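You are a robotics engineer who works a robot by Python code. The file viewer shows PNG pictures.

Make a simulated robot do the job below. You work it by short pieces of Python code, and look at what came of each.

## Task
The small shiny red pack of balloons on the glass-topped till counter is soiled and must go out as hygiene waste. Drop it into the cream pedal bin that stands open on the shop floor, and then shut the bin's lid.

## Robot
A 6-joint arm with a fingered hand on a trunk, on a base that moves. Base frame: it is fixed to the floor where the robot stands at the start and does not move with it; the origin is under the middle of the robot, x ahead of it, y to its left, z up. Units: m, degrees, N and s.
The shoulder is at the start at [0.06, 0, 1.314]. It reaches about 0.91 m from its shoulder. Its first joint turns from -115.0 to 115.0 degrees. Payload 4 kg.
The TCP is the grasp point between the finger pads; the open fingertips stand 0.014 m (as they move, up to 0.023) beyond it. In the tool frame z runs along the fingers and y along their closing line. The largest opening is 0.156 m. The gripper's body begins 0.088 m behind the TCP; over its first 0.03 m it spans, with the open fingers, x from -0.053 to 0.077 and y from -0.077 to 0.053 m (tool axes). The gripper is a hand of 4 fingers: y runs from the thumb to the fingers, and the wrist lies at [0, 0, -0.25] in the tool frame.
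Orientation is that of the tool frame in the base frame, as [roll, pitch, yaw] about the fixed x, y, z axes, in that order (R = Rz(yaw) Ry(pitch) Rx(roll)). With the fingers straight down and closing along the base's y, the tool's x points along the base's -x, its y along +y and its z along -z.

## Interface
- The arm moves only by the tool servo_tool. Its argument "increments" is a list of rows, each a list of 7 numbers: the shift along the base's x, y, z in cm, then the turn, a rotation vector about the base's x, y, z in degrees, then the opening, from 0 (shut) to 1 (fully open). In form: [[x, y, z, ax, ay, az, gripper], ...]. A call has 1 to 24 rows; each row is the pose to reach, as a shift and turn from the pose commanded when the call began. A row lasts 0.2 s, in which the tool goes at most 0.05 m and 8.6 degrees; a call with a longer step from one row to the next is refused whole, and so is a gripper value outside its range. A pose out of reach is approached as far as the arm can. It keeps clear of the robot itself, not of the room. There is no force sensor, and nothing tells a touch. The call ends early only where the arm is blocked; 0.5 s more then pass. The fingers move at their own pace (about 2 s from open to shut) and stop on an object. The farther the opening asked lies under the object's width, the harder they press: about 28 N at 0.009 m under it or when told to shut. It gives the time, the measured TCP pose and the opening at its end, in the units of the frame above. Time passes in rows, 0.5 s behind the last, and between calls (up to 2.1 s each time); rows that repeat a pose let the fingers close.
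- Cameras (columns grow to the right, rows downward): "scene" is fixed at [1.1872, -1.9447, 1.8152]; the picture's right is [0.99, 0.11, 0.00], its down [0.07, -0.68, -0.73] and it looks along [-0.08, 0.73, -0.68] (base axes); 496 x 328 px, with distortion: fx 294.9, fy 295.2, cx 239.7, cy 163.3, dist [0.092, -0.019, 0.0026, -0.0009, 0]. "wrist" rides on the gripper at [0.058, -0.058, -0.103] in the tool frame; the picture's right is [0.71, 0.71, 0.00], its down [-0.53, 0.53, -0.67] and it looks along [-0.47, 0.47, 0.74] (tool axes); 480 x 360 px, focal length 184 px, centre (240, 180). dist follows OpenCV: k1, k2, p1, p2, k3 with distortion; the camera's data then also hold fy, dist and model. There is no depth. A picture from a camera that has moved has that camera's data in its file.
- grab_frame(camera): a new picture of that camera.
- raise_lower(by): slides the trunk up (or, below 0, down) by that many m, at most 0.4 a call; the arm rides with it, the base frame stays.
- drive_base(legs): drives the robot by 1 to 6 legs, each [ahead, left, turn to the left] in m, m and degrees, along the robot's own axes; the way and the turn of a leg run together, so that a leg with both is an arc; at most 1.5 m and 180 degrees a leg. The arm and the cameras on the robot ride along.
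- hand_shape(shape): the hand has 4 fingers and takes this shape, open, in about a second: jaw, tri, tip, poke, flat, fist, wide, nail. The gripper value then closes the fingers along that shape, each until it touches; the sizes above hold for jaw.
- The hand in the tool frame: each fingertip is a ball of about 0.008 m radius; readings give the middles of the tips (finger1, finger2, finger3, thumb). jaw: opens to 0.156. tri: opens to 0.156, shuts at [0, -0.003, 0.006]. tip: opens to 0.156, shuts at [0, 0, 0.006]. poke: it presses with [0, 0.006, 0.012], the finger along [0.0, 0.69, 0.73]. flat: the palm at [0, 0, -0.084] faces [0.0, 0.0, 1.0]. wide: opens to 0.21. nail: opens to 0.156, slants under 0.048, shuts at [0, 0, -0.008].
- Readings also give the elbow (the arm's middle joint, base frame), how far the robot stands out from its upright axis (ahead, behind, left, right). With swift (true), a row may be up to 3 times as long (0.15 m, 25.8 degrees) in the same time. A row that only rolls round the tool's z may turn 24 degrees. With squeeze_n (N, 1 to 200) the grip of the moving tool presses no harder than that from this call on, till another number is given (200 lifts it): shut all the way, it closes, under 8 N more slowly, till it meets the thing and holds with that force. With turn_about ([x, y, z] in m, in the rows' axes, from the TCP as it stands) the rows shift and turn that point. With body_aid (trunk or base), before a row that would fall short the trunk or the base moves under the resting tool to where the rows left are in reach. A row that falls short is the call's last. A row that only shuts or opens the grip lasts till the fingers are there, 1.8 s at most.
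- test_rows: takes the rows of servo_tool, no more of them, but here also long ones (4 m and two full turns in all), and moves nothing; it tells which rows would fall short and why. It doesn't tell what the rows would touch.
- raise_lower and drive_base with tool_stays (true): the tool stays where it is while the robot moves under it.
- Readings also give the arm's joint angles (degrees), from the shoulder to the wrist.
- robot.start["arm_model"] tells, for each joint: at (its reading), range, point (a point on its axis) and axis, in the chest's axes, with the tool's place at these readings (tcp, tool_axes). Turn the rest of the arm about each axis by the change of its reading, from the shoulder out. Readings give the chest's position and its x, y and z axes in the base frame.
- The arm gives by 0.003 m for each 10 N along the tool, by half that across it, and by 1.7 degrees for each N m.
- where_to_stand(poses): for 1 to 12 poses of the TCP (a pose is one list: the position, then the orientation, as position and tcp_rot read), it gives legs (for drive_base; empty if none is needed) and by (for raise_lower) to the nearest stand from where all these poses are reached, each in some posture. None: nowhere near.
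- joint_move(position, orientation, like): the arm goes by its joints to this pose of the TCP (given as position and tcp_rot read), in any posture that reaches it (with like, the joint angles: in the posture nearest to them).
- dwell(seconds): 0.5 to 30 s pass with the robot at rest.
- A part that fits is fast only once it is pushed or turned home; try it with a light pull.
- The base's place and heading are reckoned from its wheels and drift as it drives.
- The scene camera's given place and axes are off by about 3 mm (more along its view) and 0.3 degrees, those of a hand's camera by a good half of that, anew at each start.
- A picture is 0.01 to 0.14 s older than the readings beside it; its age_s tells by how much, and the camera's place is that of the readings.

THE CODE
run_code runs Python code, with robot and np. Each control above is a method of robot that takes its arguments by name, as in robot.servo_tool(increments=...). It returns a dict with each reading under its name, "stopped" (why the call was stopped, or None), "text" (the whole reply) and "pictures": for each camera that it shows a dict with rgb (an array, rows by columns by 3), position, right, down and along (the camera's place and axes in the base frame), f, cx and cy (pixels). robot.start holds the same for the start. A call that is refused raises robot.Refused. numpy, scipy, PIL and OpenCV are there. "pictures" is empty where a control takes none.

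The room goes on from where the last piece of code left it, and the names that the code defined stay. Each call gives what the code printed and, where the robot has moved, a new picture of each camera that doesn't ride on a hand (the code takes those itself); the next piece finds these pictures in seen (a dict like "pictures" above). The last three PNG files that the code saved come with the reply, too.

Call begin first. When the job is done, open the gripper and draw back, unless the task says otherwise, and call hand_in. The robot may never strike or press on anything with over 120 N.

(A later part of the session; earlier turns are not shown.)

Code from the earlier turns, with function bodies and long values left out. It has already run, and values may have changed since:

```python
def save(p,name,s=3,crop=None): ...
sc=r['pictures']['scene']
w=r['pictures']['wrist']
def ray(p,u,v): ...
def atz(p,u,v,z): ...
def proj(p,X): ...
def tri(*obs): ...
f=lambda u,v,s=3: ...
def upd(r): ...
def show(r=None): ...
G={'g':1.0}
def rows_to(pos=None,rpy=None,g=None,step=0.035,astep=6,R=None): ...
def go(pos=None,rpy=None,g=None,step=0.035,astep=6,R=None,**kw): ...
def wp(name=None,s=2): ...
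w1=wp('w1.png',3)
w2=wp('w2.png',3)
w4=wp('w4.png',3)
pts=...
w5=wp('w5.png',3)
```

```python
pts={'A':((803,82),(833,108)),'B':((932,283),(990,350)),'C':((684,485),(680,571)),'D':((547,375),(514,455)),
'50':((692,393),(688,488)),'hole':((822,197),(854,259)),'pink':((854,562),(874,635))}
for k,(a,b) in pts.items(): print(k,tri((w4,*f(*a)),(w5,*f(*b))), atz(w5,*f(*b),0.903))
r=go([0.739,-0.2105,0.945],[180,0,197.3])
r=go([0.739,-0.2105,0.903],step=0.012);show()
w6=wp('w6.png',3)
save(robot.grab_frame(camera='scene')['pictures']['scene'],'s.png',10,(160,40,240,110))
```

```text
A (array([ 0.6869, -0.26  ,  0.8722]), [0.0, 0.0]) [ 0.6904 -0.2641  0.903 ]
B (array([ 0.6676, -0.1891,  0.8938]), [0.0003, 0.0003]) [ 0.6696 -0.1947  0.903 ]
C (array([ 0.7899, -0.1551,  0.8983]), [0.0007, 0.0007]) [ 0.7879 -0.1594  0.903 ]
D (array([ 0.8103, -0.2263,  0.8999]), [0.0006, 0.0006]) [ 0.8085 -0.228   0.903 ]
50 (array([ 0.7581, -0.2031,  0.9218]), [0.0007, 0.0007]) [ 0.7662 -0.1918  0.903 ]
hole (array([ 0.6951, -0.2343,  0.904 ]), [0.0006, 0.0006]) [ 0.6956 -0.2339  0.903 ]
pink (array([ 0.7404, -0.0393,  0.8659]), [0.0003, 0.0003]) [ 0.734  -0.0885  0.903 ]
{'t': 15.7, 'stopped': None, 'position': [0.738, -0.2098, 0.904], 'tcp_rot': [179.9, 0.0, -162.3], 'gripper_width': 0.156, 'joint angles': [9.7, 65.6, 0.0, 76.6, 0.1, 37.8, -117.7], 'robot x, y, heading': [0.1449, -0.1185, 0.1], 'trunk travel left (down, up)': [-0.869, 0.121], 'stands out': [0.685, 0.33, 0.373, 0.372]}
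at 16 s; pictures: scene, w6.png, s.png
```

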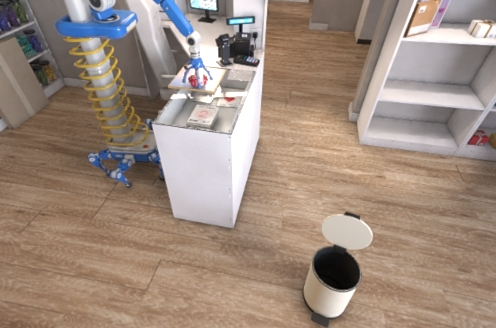

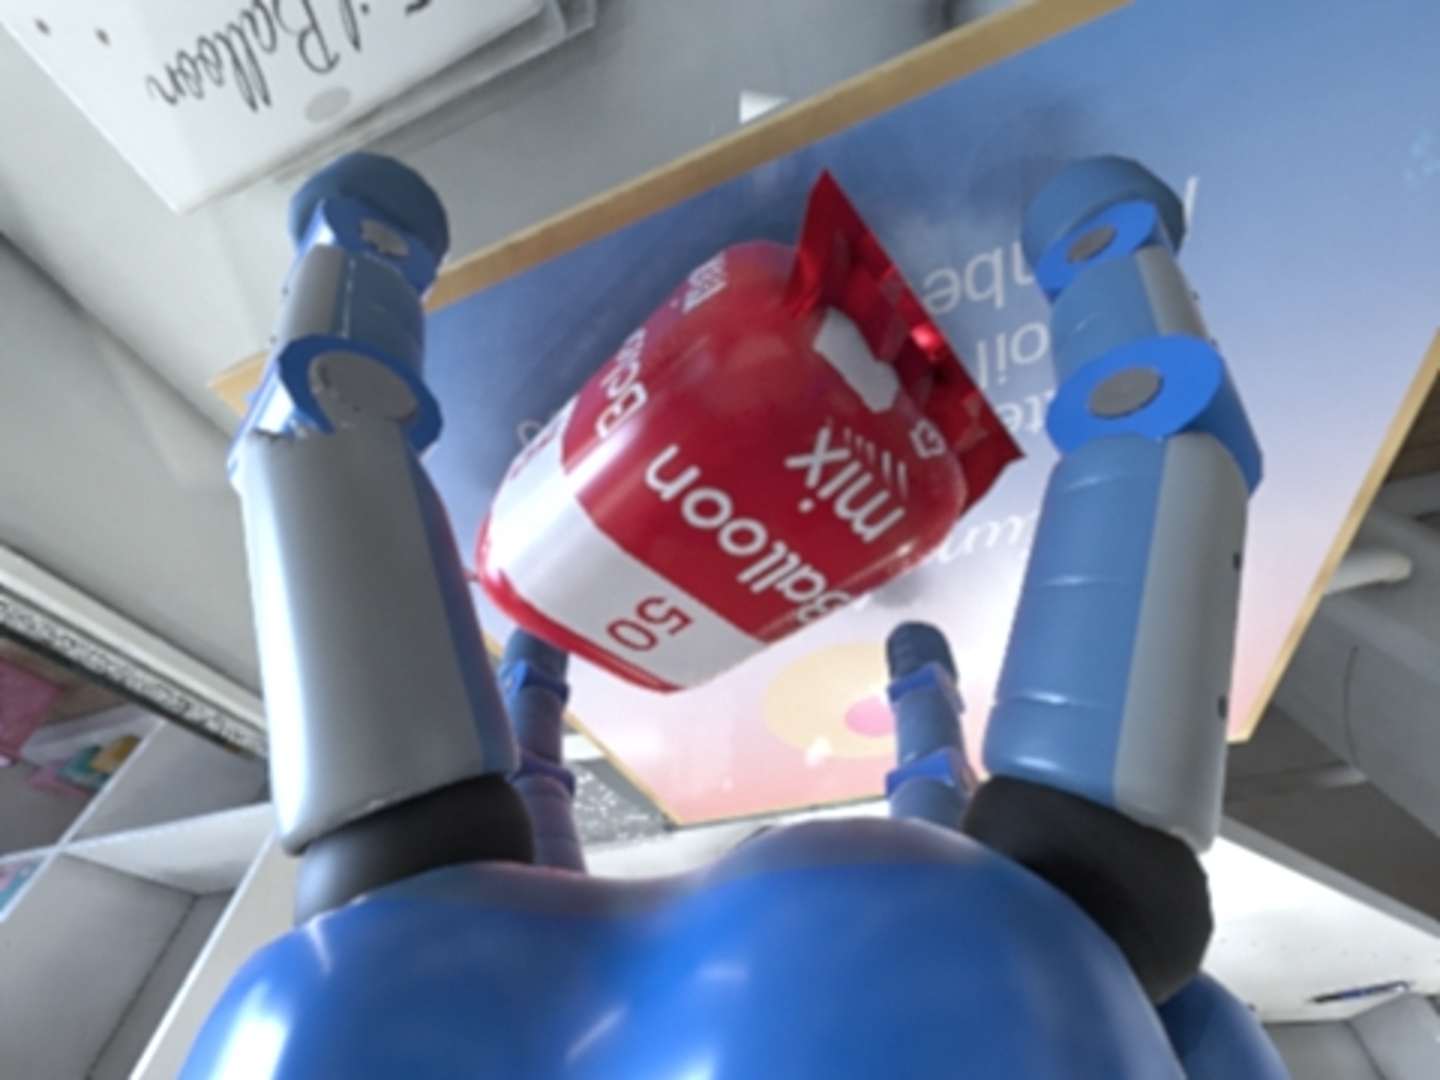

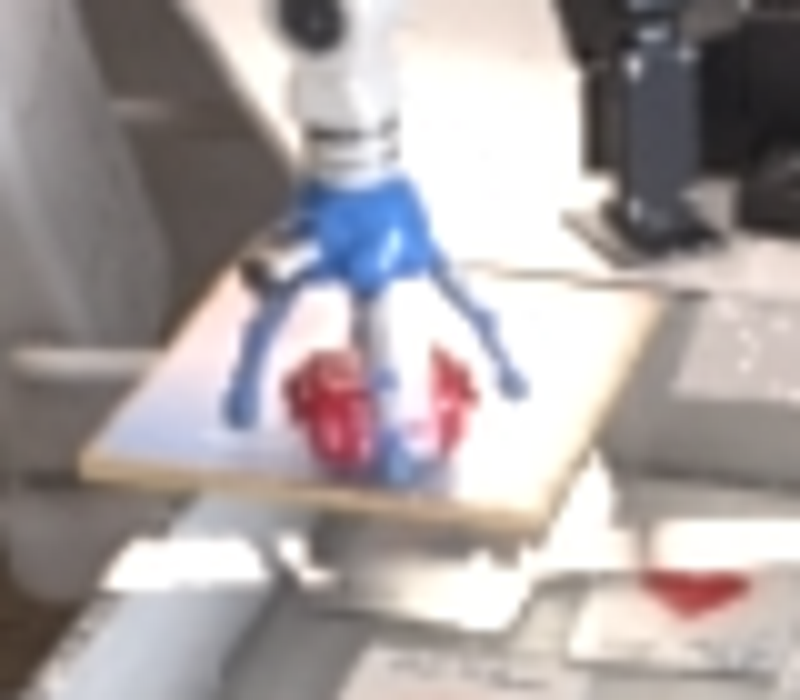

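```python
r=go([0.739,-0.2105,0.899],step=0.012)
G['g']=0.0
r=upd(robot.servo_tool(increments=[[0,0,0,0,0,0,0.0]]*4,squeeze_n=15));show();print(r['fingertips'])
w7=wp('w7.png',2)
```

```text
{'t': 21.0, 'stopped': None, 'position': [0.7386, -0.2102, 0.8986], 'tcp_rot': [179.9, 0.0, -162.3], 'gripper_width': 0.0597, 'joint angles': [9.8, 66.6, 0.0, 75.7, 0.1, 37.8, -117.8], 'robot x, y, heading': [0.1449, -0.1185, 0.1], 'trunk travel left (down, up)': [-0.869, 0.121], 'stands out': [0.674, 0.33, 0.373, 0.372]}
[[0.0491, -0.0001, 0.007], [0.0001, 0.0313, 0.0071], [-0.0483, 0.0001, 0.0067], [-0.0002, -0.0357, 0.0072]]
at 21 s; pictures: scene, w7.png
```

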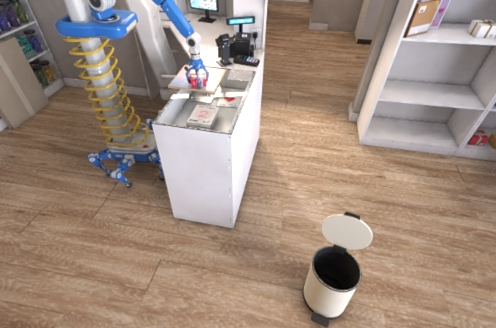

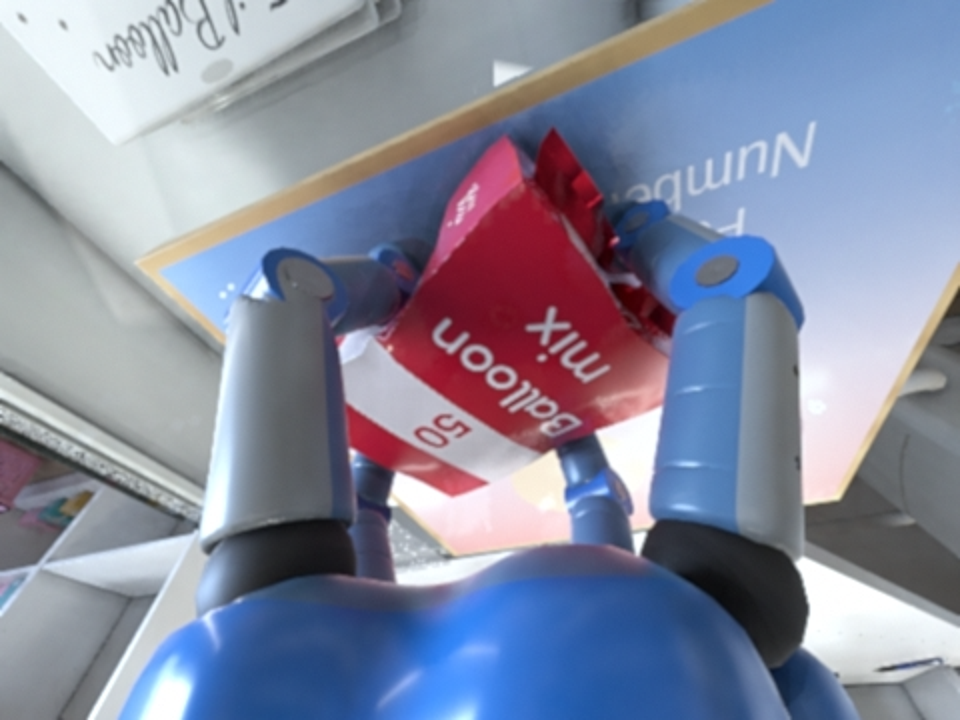

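```python
r=go([0.7386,-0.2102,0.93],step=0.008)
r=go([0.7386,-0.2102,1.05],step=0.025);show();print(r['fingertips'])
w8=wp('w8.png',2)
save(robot.grab_frame(camera='scene')['pictures']['scene'],'s.png',8,(140,10,270,140))
```

```text
{'t': 24.7, 'stopped': None, 'position': [0.7396, -0.2122, 1.0487], 'tcp_rot': [179.9, 0.0, -162.3], 'gripper_width': 0.0271, 'joint angles': [9.9, 47.3, 0.0, 83.1, 0.1, 49.7, -117.9], 'robot x, y, heading': [0.1449, -0.1185, 0.1], 'trunk travel left (down, up)': [-0.869, 0.121], 'stands out': [0.66, 0.33, 0.373, 0.372]}
[[0.0236, 0.0014, 0.0033], [0.0018, 0.0081, 0.0027], [-0.0229, 0.0012, 0.0037], [-0.0004, -0.0157, 0.0045]]
at 26 s; pictures: scene, w8.png, s.png
```

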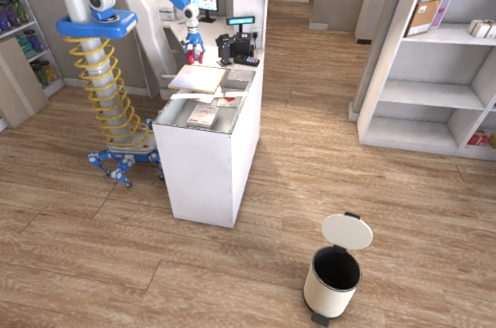

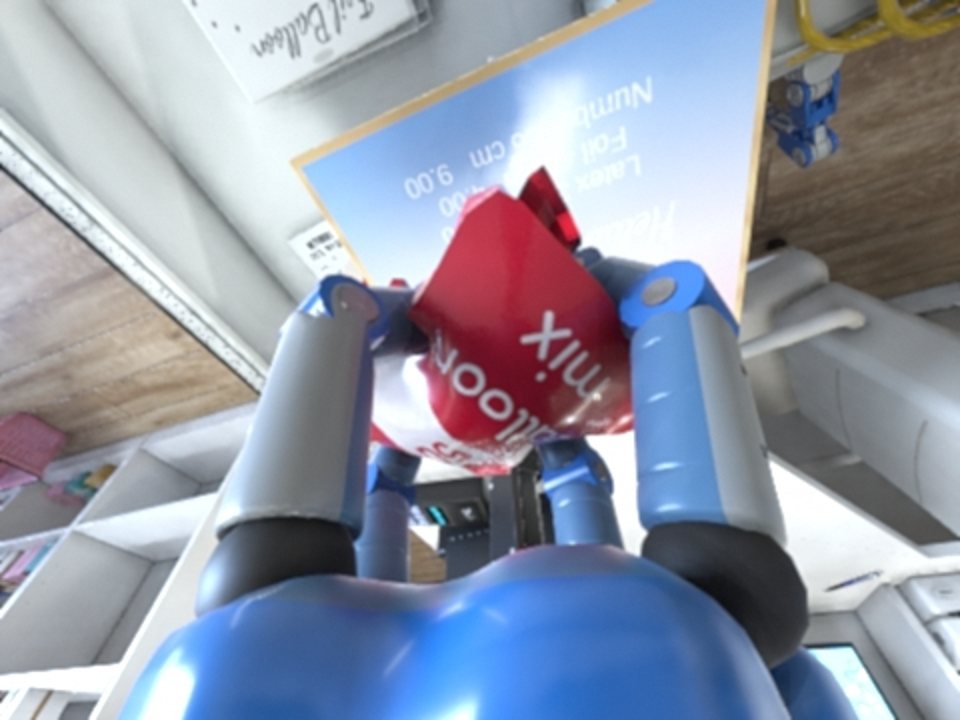

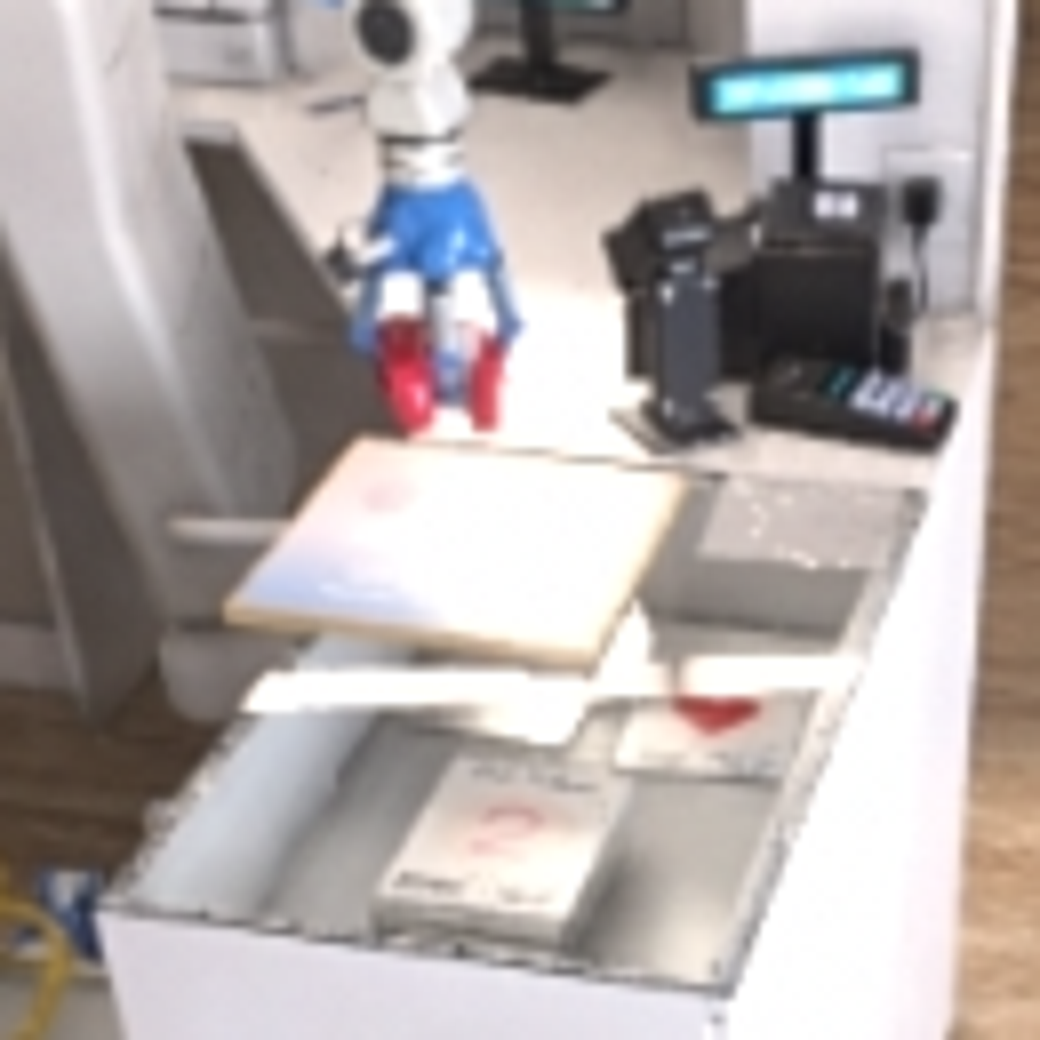

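```python
from scipy.optimize import least_squares
r=upd(robot.dwell(seconds=2));print(r['gripper_width'],r['fingertips'])
c=lambda u,v:(280+(u+.5)/8-.5,195+(v+.5)/8-.5)
rim=[(258,550),(290,455),(370,410),(540,452),(610,530),(655,630),(620,725),(520,775),(420,755),(330,690),(275,615)]
base=[(180,780),(195,850),(245,925),(410,995),(480,975),(520,915)]
def circ(P):
    P=np.array(P)[:,:2];A=np.c_[2*P,np.ones(len(P))];s=np.linalg.lstsq(A,(P**2).sum(1),rcond=None)[0]
    rr=np.sqrt(s[2]+s[0]**2+s[1]**2);return s[:2],rr,np.std(np.linalg.norm(P-s[:2],axis=1))
print('base',circ([atz(sc,*c(*q),0.005) for q in base]))
for h in (.26,.28,.3,.32,.34,.36): print(h,circ([atz(sc,*c(*q),h) for q in rim]))
for q in [(250,997),(380,1055),(262,935),(395,990)]: print('pedal',atz(sc,*c(*q),0.025))
for q in [(432,397),(532,432),(515,470)]: print('hinge',atz(sc,*c(*q),0.33))
```

```text
0.0213 [[0.0241, -0.0014, 0.0045], [0.0057, 0.0041, 0.0008], [-0.0167, 0.0045, 0.0015], [-0.0001, -0.0154, 0.0071]]
base (array([ 1.6039, -1.109 ]), np.float64(0.12636116546661522), np.float64(0.001018312882170075))
0.26 (array([ 1.6298, -1.0608]), np.float64(0.1301041027377849), np.float64(0.0020118661555945587))
0.28 (array([ 1.6241, -1.0721]), np.float64(0.12843095326840387), np.float64(0.0019859933912478806))
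0.3 (array([ 1.6184, -1.0835]), np.float64(0.12675780379904428), np.float64(0.001960120626901291))
0.32 (array([ 1.6127, -1.0949]), np.float64(0.12508465432968652), np.float64(0.0019342478625546367))
0.34 (array([ 1.607 , -1.1062]), np.float64(0.1234115048603136), np.float64(0.0019083750982080054))
0.36 (array([ 1.6013, -1.1176]), np.float64(0.12173835539096135), np.float64(0.0018825023338613317))
pedal [ 1.5135 -1.2553  0.025 ]
pedal [ 1.5984 -1.2807  0.025 ]
pedal [ 1.5253 -1.2138  0.025 ]
pedal [ 1.6139 -1.2382  0.025 ]
hinge [ 1.6159 -0.9647  0.33  ]
hinge [ 1.6804 -0.984   0.33  ]
hinge [ 1.6641 -1.015   0.33  ]
at 30 s; pictures: scene
```

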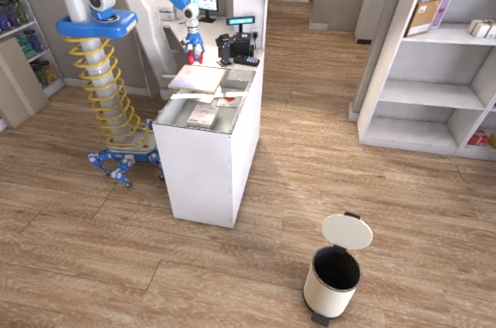

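```python
r=upd(robot.dwell(seconds=3));print(r['gripper_width'],r['fingertips'])
w8=wp('w8.png',2)
save(robot.grab_frame(camera='scene')['pictures']['scene'],'s.png',12,(165,15,225,85))
```

```text
0.0212 [[0.0241, -0.0014, 0.0045], [0.0055, 0.0031, 0.0009], [-0.0167, 0.0045, 0.0015], [-0.0003, -0.0175, 0.0065]]
at 37 s; pictures: scene, w8.png, s.png
```

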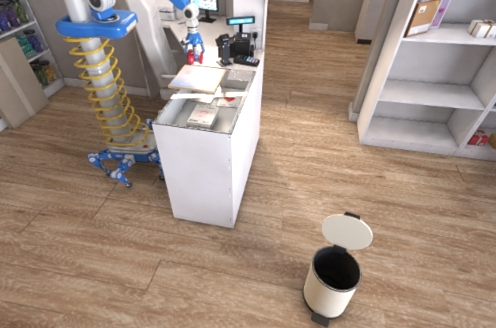

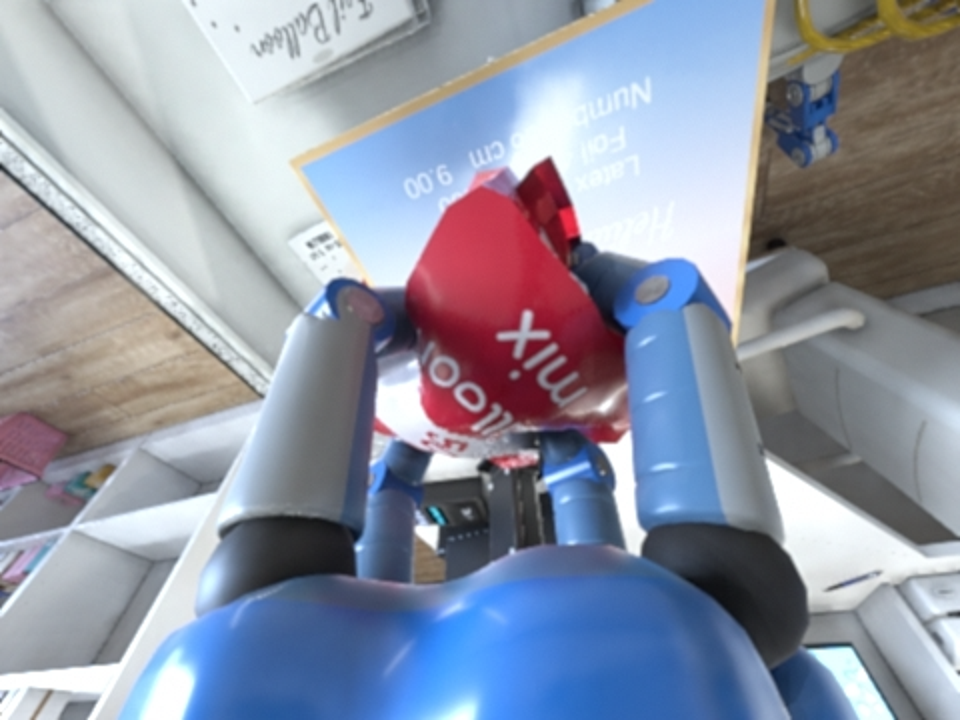

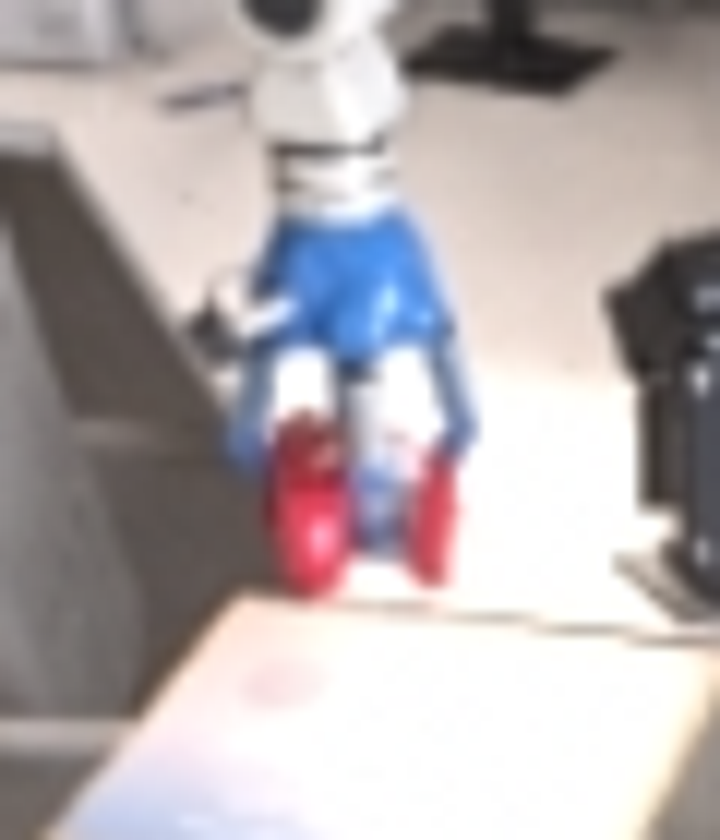

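```python
for u in (0,100,200,300,400,495): print(atz(sc,u,327,0))
r=go([0.56,-0.25,1.07],step=0.03);show()
r=upd(robot.drive_base(legs=[[-0.1,-0.15,0],[0,-0.35,0]]));show()
r=go(rpy=[180,0,100],astep=7);show();print(r['fingertips'])
w9=wp('w9.png',3)
```

```text
[-0.177  -1.4346  0.    ]
[ 0.3547 -1.3988  0.    ]
[ 0.9024 -1.3529  0.    ]
[ 1.4553 -1.2928  0.    ]
[ 1.9986 -1.2209  0.    ]
[ 2.4986 -1.1475  0.    ]
{'t': 40.4, 'stopped': None, 'position': [0.5597, -0.2493, 1.0673], 'tcp_rot': [179.8, 0.1, -162.1], 'gripper_width': 0.0213, 'joint angles': [20.3, 22.1, 0.0, 123.7, 0.2, 34.1, -128.5], 'robot x, y, heading': [0.1449, -0.1185, 0.1], 'trunk travel left (down, up)': [-0.869, 0.121], 'stands out': [0.478, 0.329, 0.373, 0.373]}
{'t': 48.0, 'stopped': None, 'position': [0.4575, -0.7381, 1.0671], 'tcp_rot': [179.8, -0.1, -162.6], 'gripper_width': 0.0205, 'joint angles': [20.2, 22.3, 0.0, 123.5, 0.1, 34.3, -128.2], 'robot x, y, heading': [0.046, -0.5996, -0.6], 'trunk travel left (down, up)': [-0.869, 0.121], 'stands out': [0.478, 0.334, 0.372, 0.371]}
{'t': 51.5, 'stopped': None, 'position': [0.4581, -0.7382, 1.068], 'tcp_rot': [179.9, 0.0, 100.0], 'gripper_width': 0.0199, 'joint angles': [20.1, 22.1, 0.0, 123.7, 0.0, 34.0, -30.5], 'robot x, y, heading': [0.046, -0.5996, -0.6], 'trunk travel left (down, up)': [-0.869, 0.121], 'stands out': [0.469, 0.334, 0.372, 0.371]}
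[[0.0254, -0.0033, 0.0032], [0.0069, 0.0043, 0.0026], [-0.016, 0.005, 0.0012], [0.0002, -0.0158, 0.0067]]
at 52 s; pictures: scene, w9.png
```

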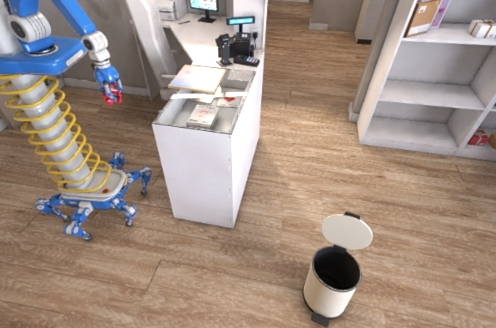

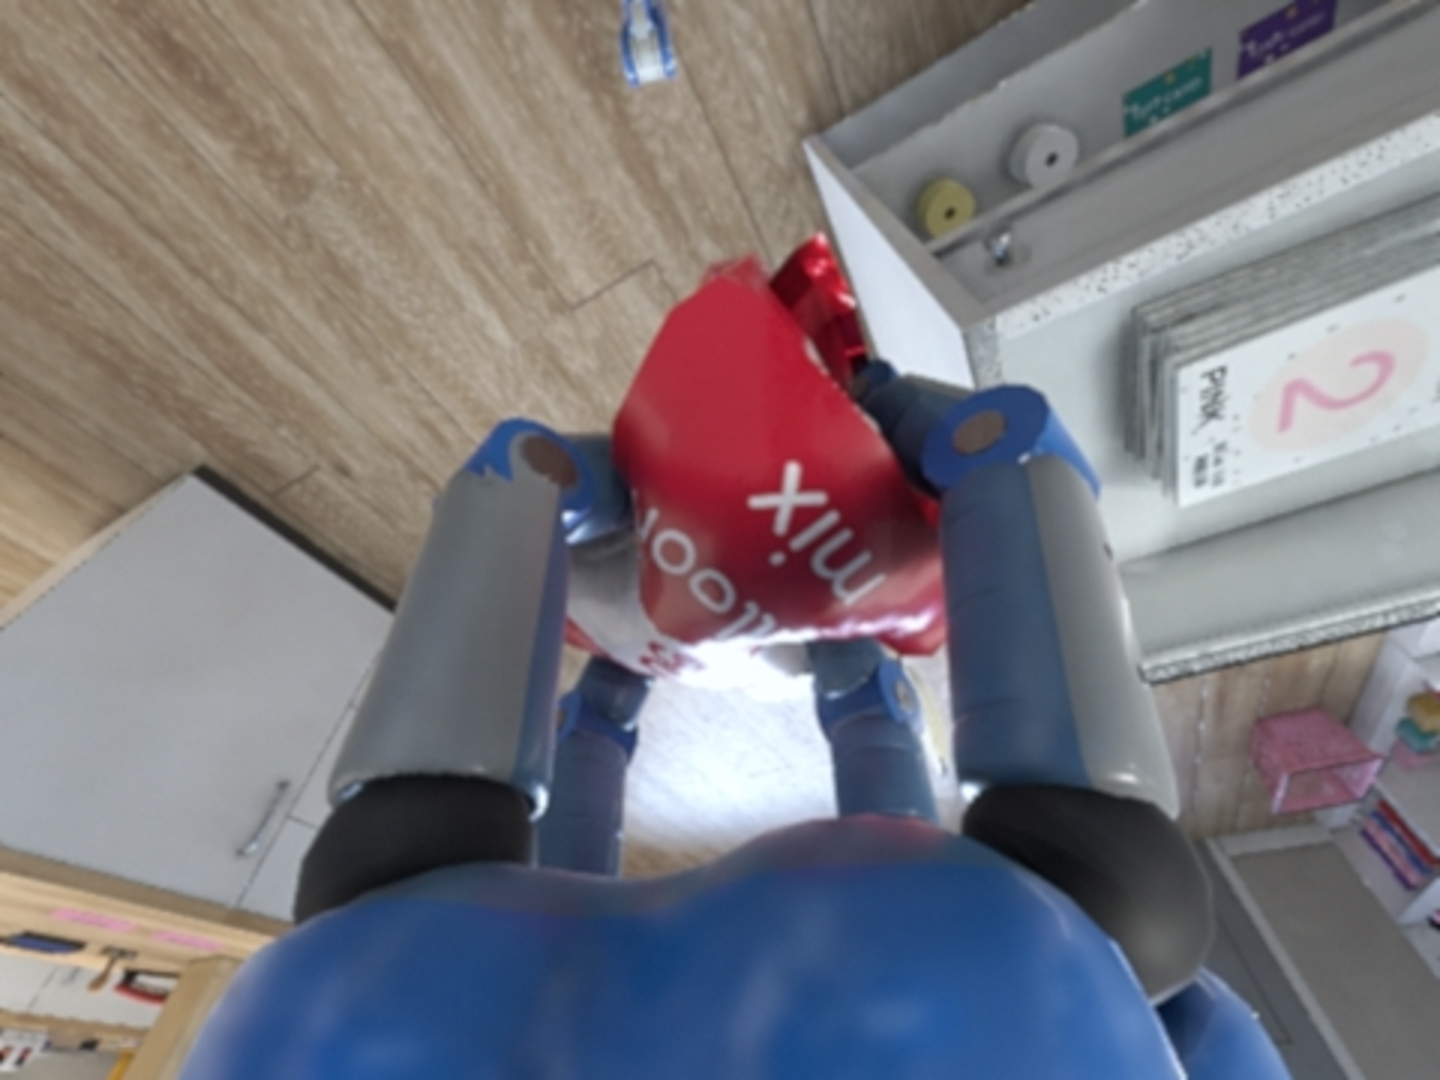

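```python
for q in [(200,466),(395,608),(806,141),(0,612)]: print(q,atz(w9,*f(*q),0))
r=go(rpy=[180,0,55],astep=7);show();print(r['fingertips'])
w10=wp('w10.png',3)
r=go(rpy=[180,0,150],astep=7);show();print(r['fingertips'])
w11=wp('w11.png',3)
```

```text
(200, 466) [ 0.2879 -2.2302  0.    ]
(395, 608) [ 0.8946 -2.3113  0.    ]
(806, 141) [ 0.5758 -0.6409  0.    ]
(0, 612) [ 0.1797 -3.3695  0.    ]
{'t': 56.2, 'stopped': None, 'position': [0.4576, -0.7388, 1.0684], 'tcp_rot': [-179.6, 0.0, 55.1], 'gripper_width': 0.0188, 'joint angles': [20.2, 22.5, 0.0, 123.3, 0.0, 34.6, 14.2], 'robot x, y, heading': [0.046, -0.5996, -0.6], 'trunk travel left (down, up)': [-0.869, 0.121], 'stands out': [0.471, 0.334, 0.372, 0.371]}
[[0.0228, -0.003, 0.0045], [0.0065, 0.0039, 0.0029], [-0.0155, 0.004, 0.0027], [0.0002, -0.0158, 0.0067]]
{'t': 60.8, 'stopped': None, 'position': [0.4596, -0.7388, 1.0682], 'tcp_rot': [179.8, -0.2, 150.2], 'gripper_width': 0.0188, 'joint angles': [20.3, 22.4, 0.0, 123.2, 0.4, 34.6, -81.3], 'robot x, y, heading': [0.046, -0.5996, -0.6], 'trunk travel left (down, up)': [-0.869, 0.121], 'stands out': [0.477, 0.334, 0.372, 0.371]}
[[0.0232, -0.0008, 0.0029], [0.0051, 0.0035, 0.0027], [-0.017, 0.0042, 0.0032], [0.0002, -0.0158, 0.0067]]
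at 61 s; pictures: scene, w10.png, w11.png
```

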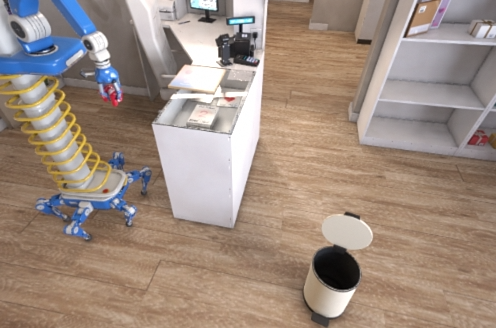

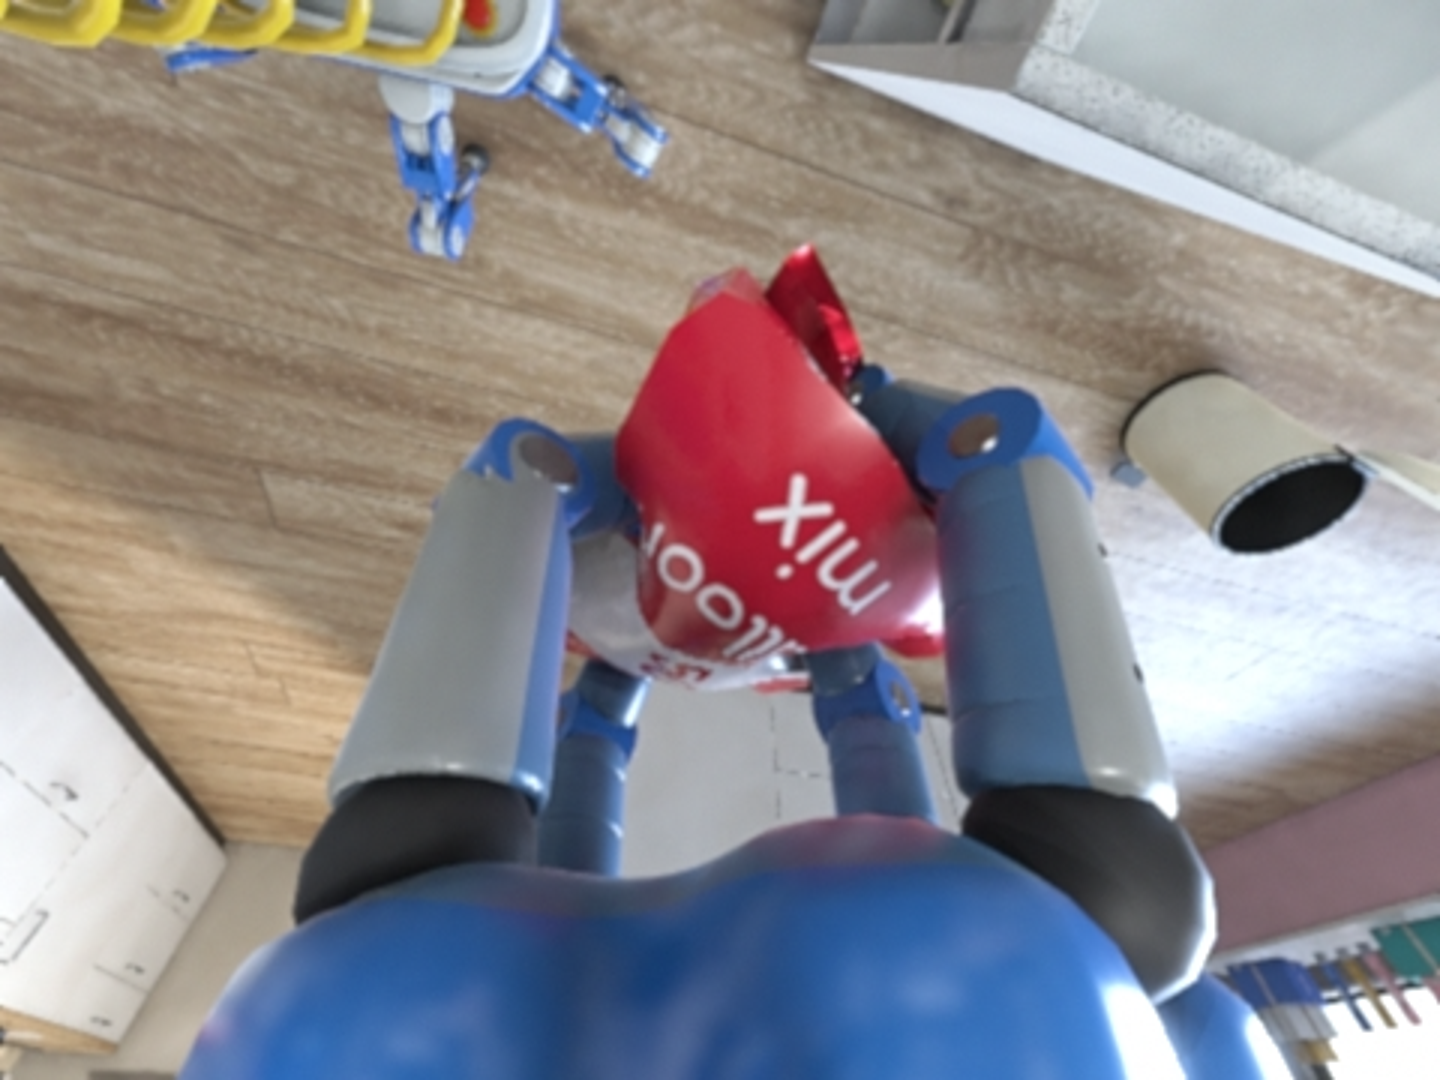

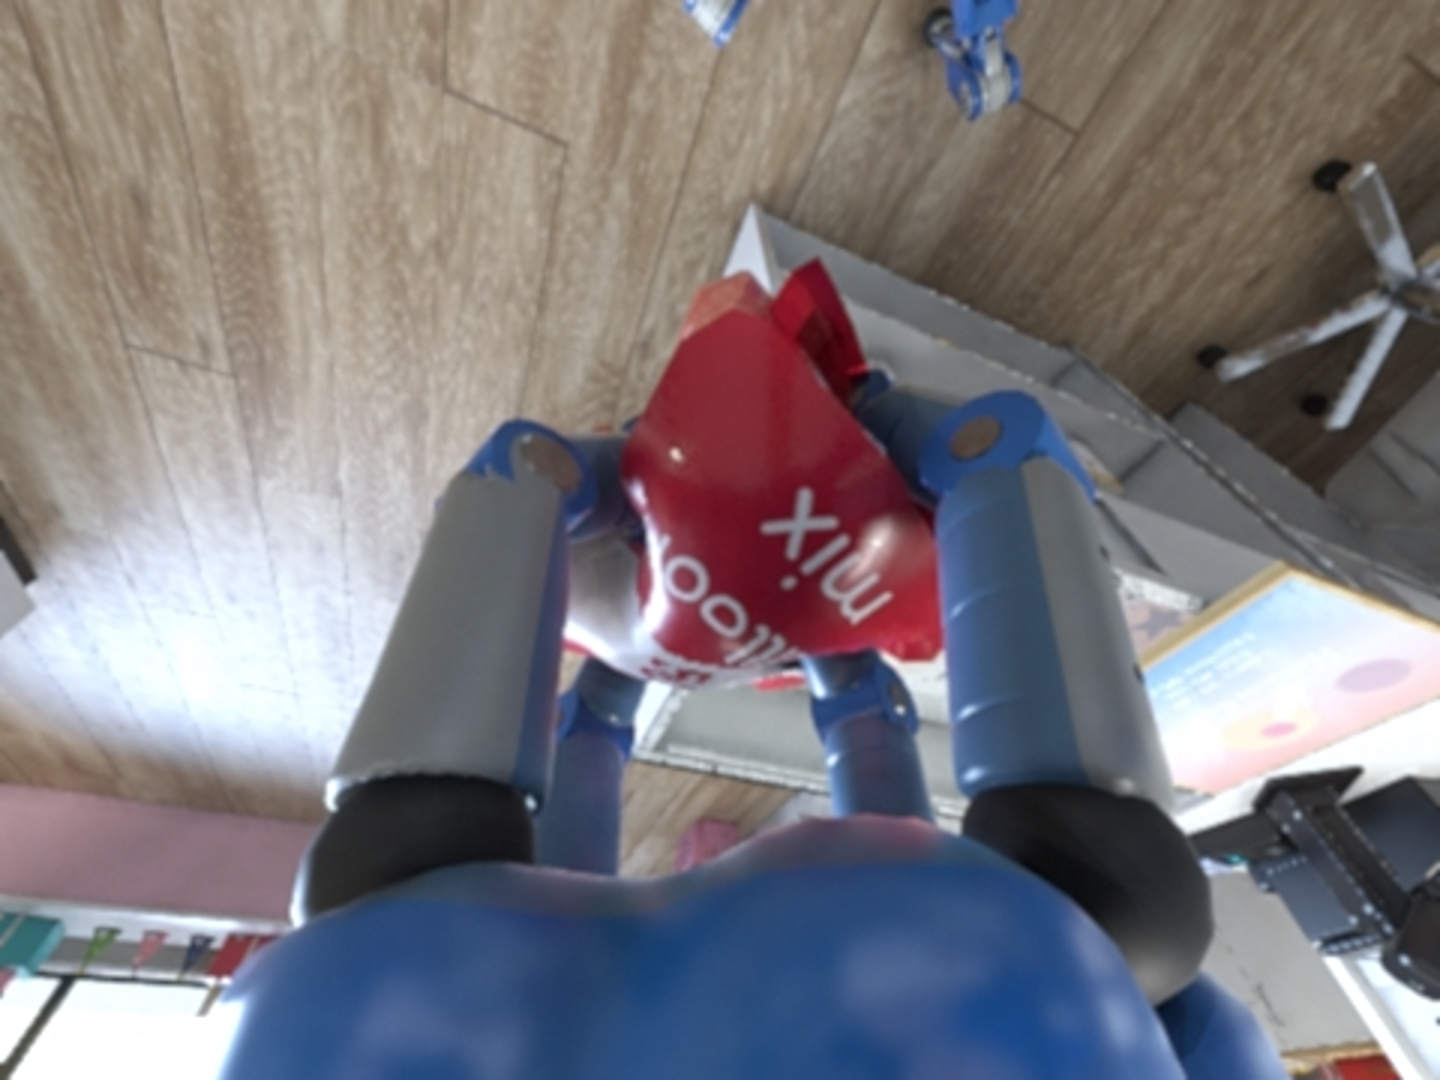

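```python
r=upd(robot.drive_base(legs=[[0.0,-0.61,0],[0.85,0,0]]));show();print(r['fingertips'])
w12=wp('w12.png',3)
```

```text
{'t': 82.5, 'stopped': None, 'position': [1.2879, -1.3464, 1.0683], 'tcp_rot': [179.8, 0.1, 150.1], 'gripper_width': 0.0188, 'joint angles': [20.3, 22.1, 0.0, 123.6, 0.3, 34.1, -81.0], 'robot x, y, heading': [0.8764, -1.2129, 0.1], 'trunk travel left (down, up)': [-0.869, 0.121], 'stands out': [0.476, 0.331, 0.371, 0.371]}
[[0.0232, -0.0008, 0.0029], [0.0051, 0.0035, 0.0027], [-0.017, 0.0042, 0.0032], [0.0002, -0.0158, 0.0067]]
at 83 s; pictures: scene, w12.png
```

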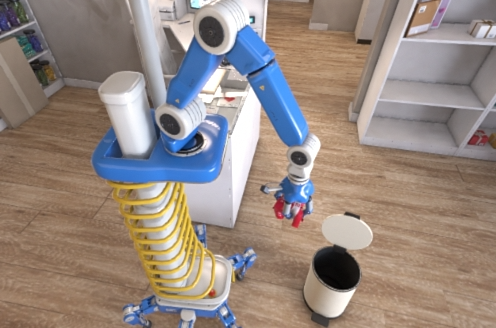

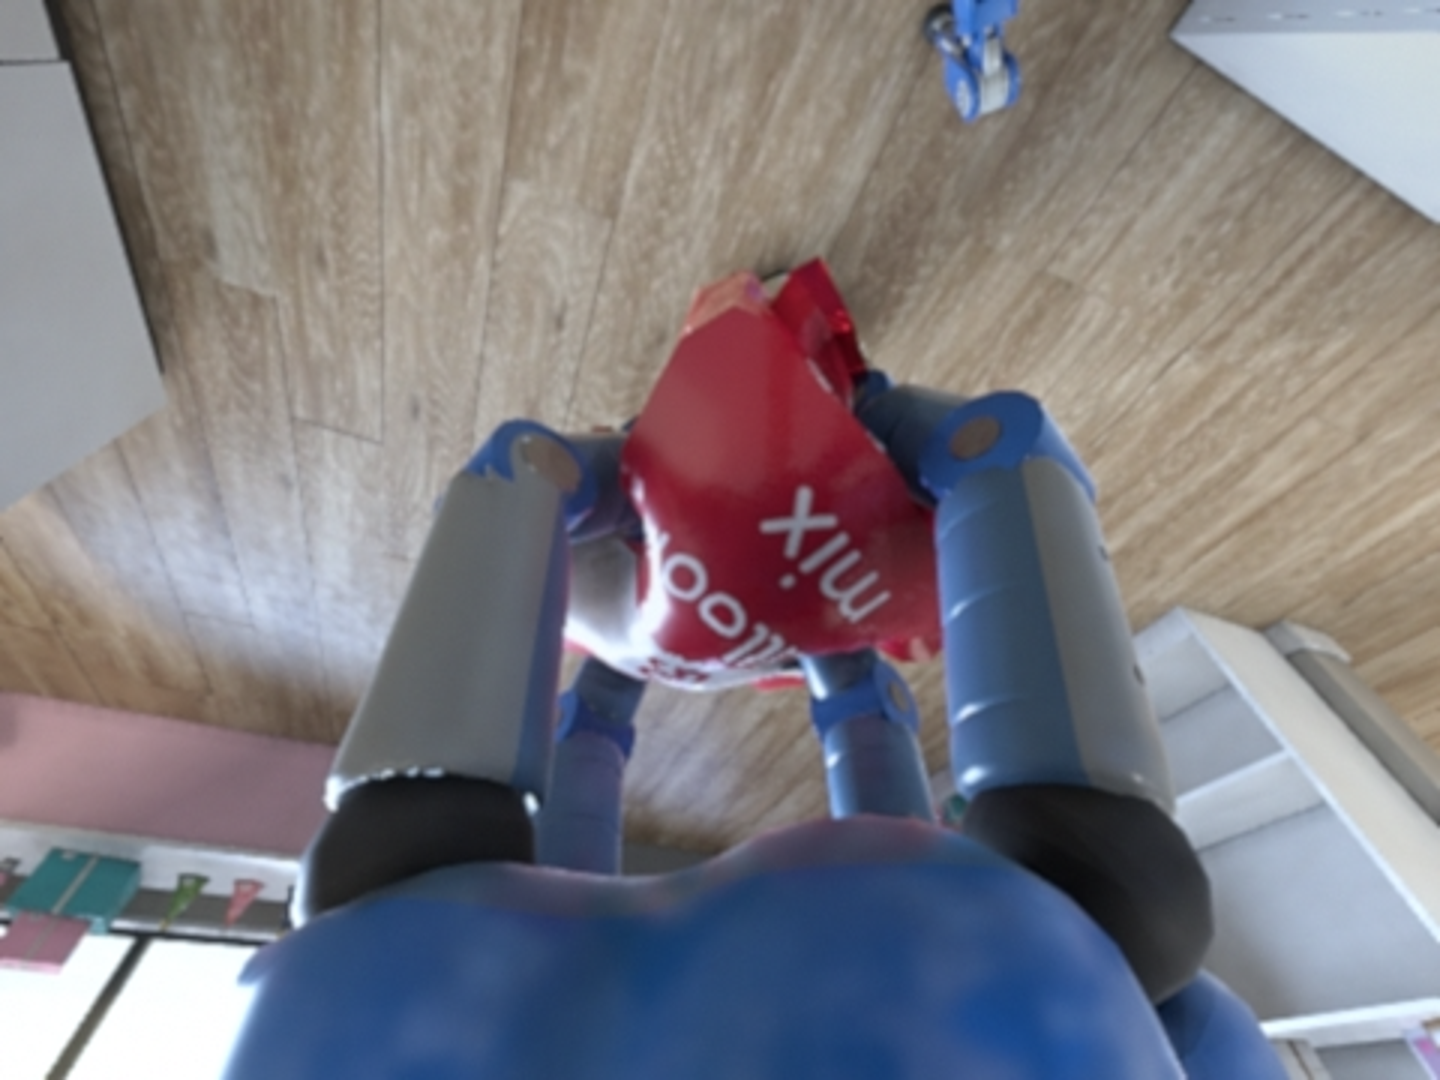

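```python
print(atz(w12,*f(1172,36),0), atz(w12,*f(1179,607),0))
r=upd(robot.drive_base(legs=[[0.18,0.04,0]]));show()
r=go([1.48,-1.2,1.05],[180,0,180]);
r=upd(robot.raise_lower(by=-0.25));show()
r=go([1.48,-1.32,0.8],[180,0,235]);show()
w13=wp('w13.png',3)
```

```text
[ 1.0166 -0.6909  0.    ] [2.1185 0.3992 0.    ]
{'t': 88.8, 'stopped': None, 'position': [1.4673, -1.3081, 1.0688], 'tcp_rot': [179.7, 0.2, 150.1], 'gripper_width': 0.0188, 'joint angles': [20.3, 22.1, 0.0, 123.7, 0.3, 34.1, -81.0], 'robot x, y, heading': [1.0532, -1.1736, -0.0], 'trunk travel left (down, up)': [-0.869, 0.121], 'stands out': [0.475, 0.326, 0.373, 0.372]}
{'t': 94.4, 'stopped': None, 'position': [1.4804, -1.2004, 0.8022], 'tcp_rot': [-179.9, -0.3, -179.9], 'gripper_width': 0.0188, 'joint angles': [3.6, 23.6, 0.0, 125.4, -0.1, 31.1, -94.0], 'robot x, y, heading': [1.0533, -1.1735, -0.0], 'trunk travel left (down, up)': [-0.619, 0.371], 'stands out': [0.491, 0.326, 0.373, 0.372]}
{'t': 96.9, 'stopped': None, 'position': [1.4806, -1.3219, 0.7988], 'tcp_rot': [180.0, 0.2, -125.1], 'gripper_width': 0.0188, 'joint angles': [21.4, 27.1, 0.0, 120.0, 0.4, 33.0, -166.9], 'robot x, y, heading': [1.0533, -1.1735, -0.0], 'trunk travel left (down, up)': [-0.619, 0.371], 'stands out': [0.483, 0.326, 0.373, 0.372]}
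at 97 s; pictures: scene, w13.png
```

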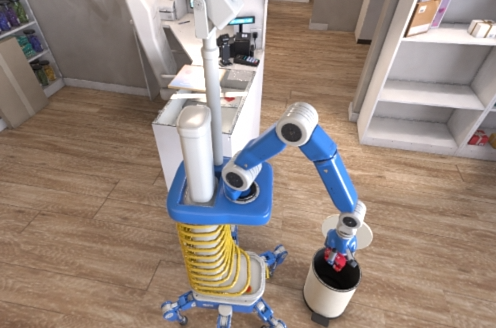

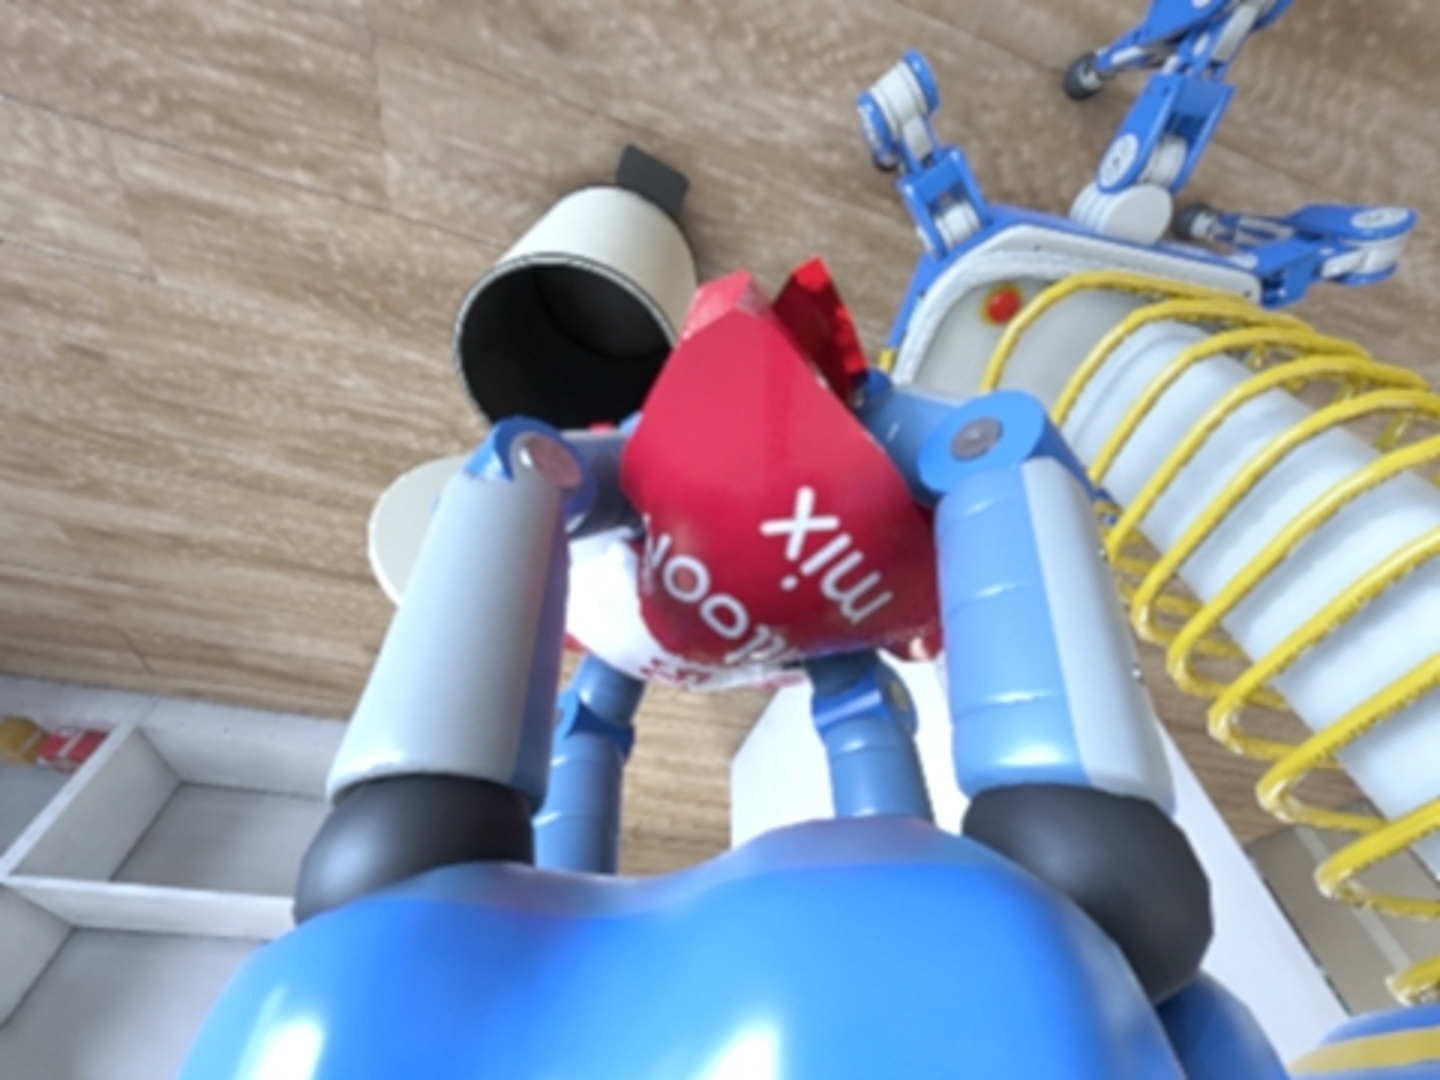

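```python
rimw=[(452,350),(462,300),(495,265),(545,252),(600,262),(645,292),(676,335),(468,395),(490,420)]
for h in (.33,.345,.36): print(h,circ([atz(w13,*f(*q),h) for q in rimw]))
print('ped',[atz(w13,*f(*q),0.025) for q in [(629,145),(690,182)]])
r=go([1.56,-1.16,0.8],[180,0,180]);
r=go([1.60,-1.02,0.8],[180,0,118]);show()
w14=wp('w14.png',3)
r=go([1.50,-1.2,0.8],[180,0,75]);show()
w15=wp('w15.png',3)
```

```text
0.33 (array([ 1.6101, -1.1101]), np.float64(0.12283872481644248), np.float64(0.0014218404668492038))
0.345 (array([ 1.607 , -1.1178]), np.float64(0.11961461130418775), np.float64(0.0013845218194252539))
0.36 (array([ 1.604 , -1.1255]), np.float64(0.11639049779196414), np.float64(0.0013472031720015935))
ped [array([ 1.5963, -1.2852,  0.025 ]), array([ 1.5129, -1.2583,  0.025 ])]
{'t': 104.9, 'stopped': None, 'position': [1.5976, -1.0223, 0.8012], 'tcp_rot': [179.8, -0.1, 118.1], 'gripper_width': 0.0188, 'joint angles': [-18.0, 41.8, 0.0, 92.7, 0.1, 45.4, -10.4], 'robot x, y, heading': [1.0533, -1.1736, -0.1], 'trunk travel left (down, up)': [-0.619, 0.371], 'stands out': [0.598, 0.326, 0.373, 0.372]}
{'t': 108.4, 'stopped': None, 'position': [1.5007, -1.2, 0.8005], 'tcp_rot': [-180.0, -0.1, 74.8], 'gripper_width': 0.0188, 'joint angles': [3.2, 26.1, 0.0, 121.5, 0.1, 32.4, 11.5], 'robot x, y, heading': [1.0533, -1.1735, -0.1], 'trunk travel left (down, up)': [-0.619, 0.371], 'stands out': [0.501, 0.326, 0.373, 0.372]}
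at 109 s; pictures: scene, w14.png, w15.png
```

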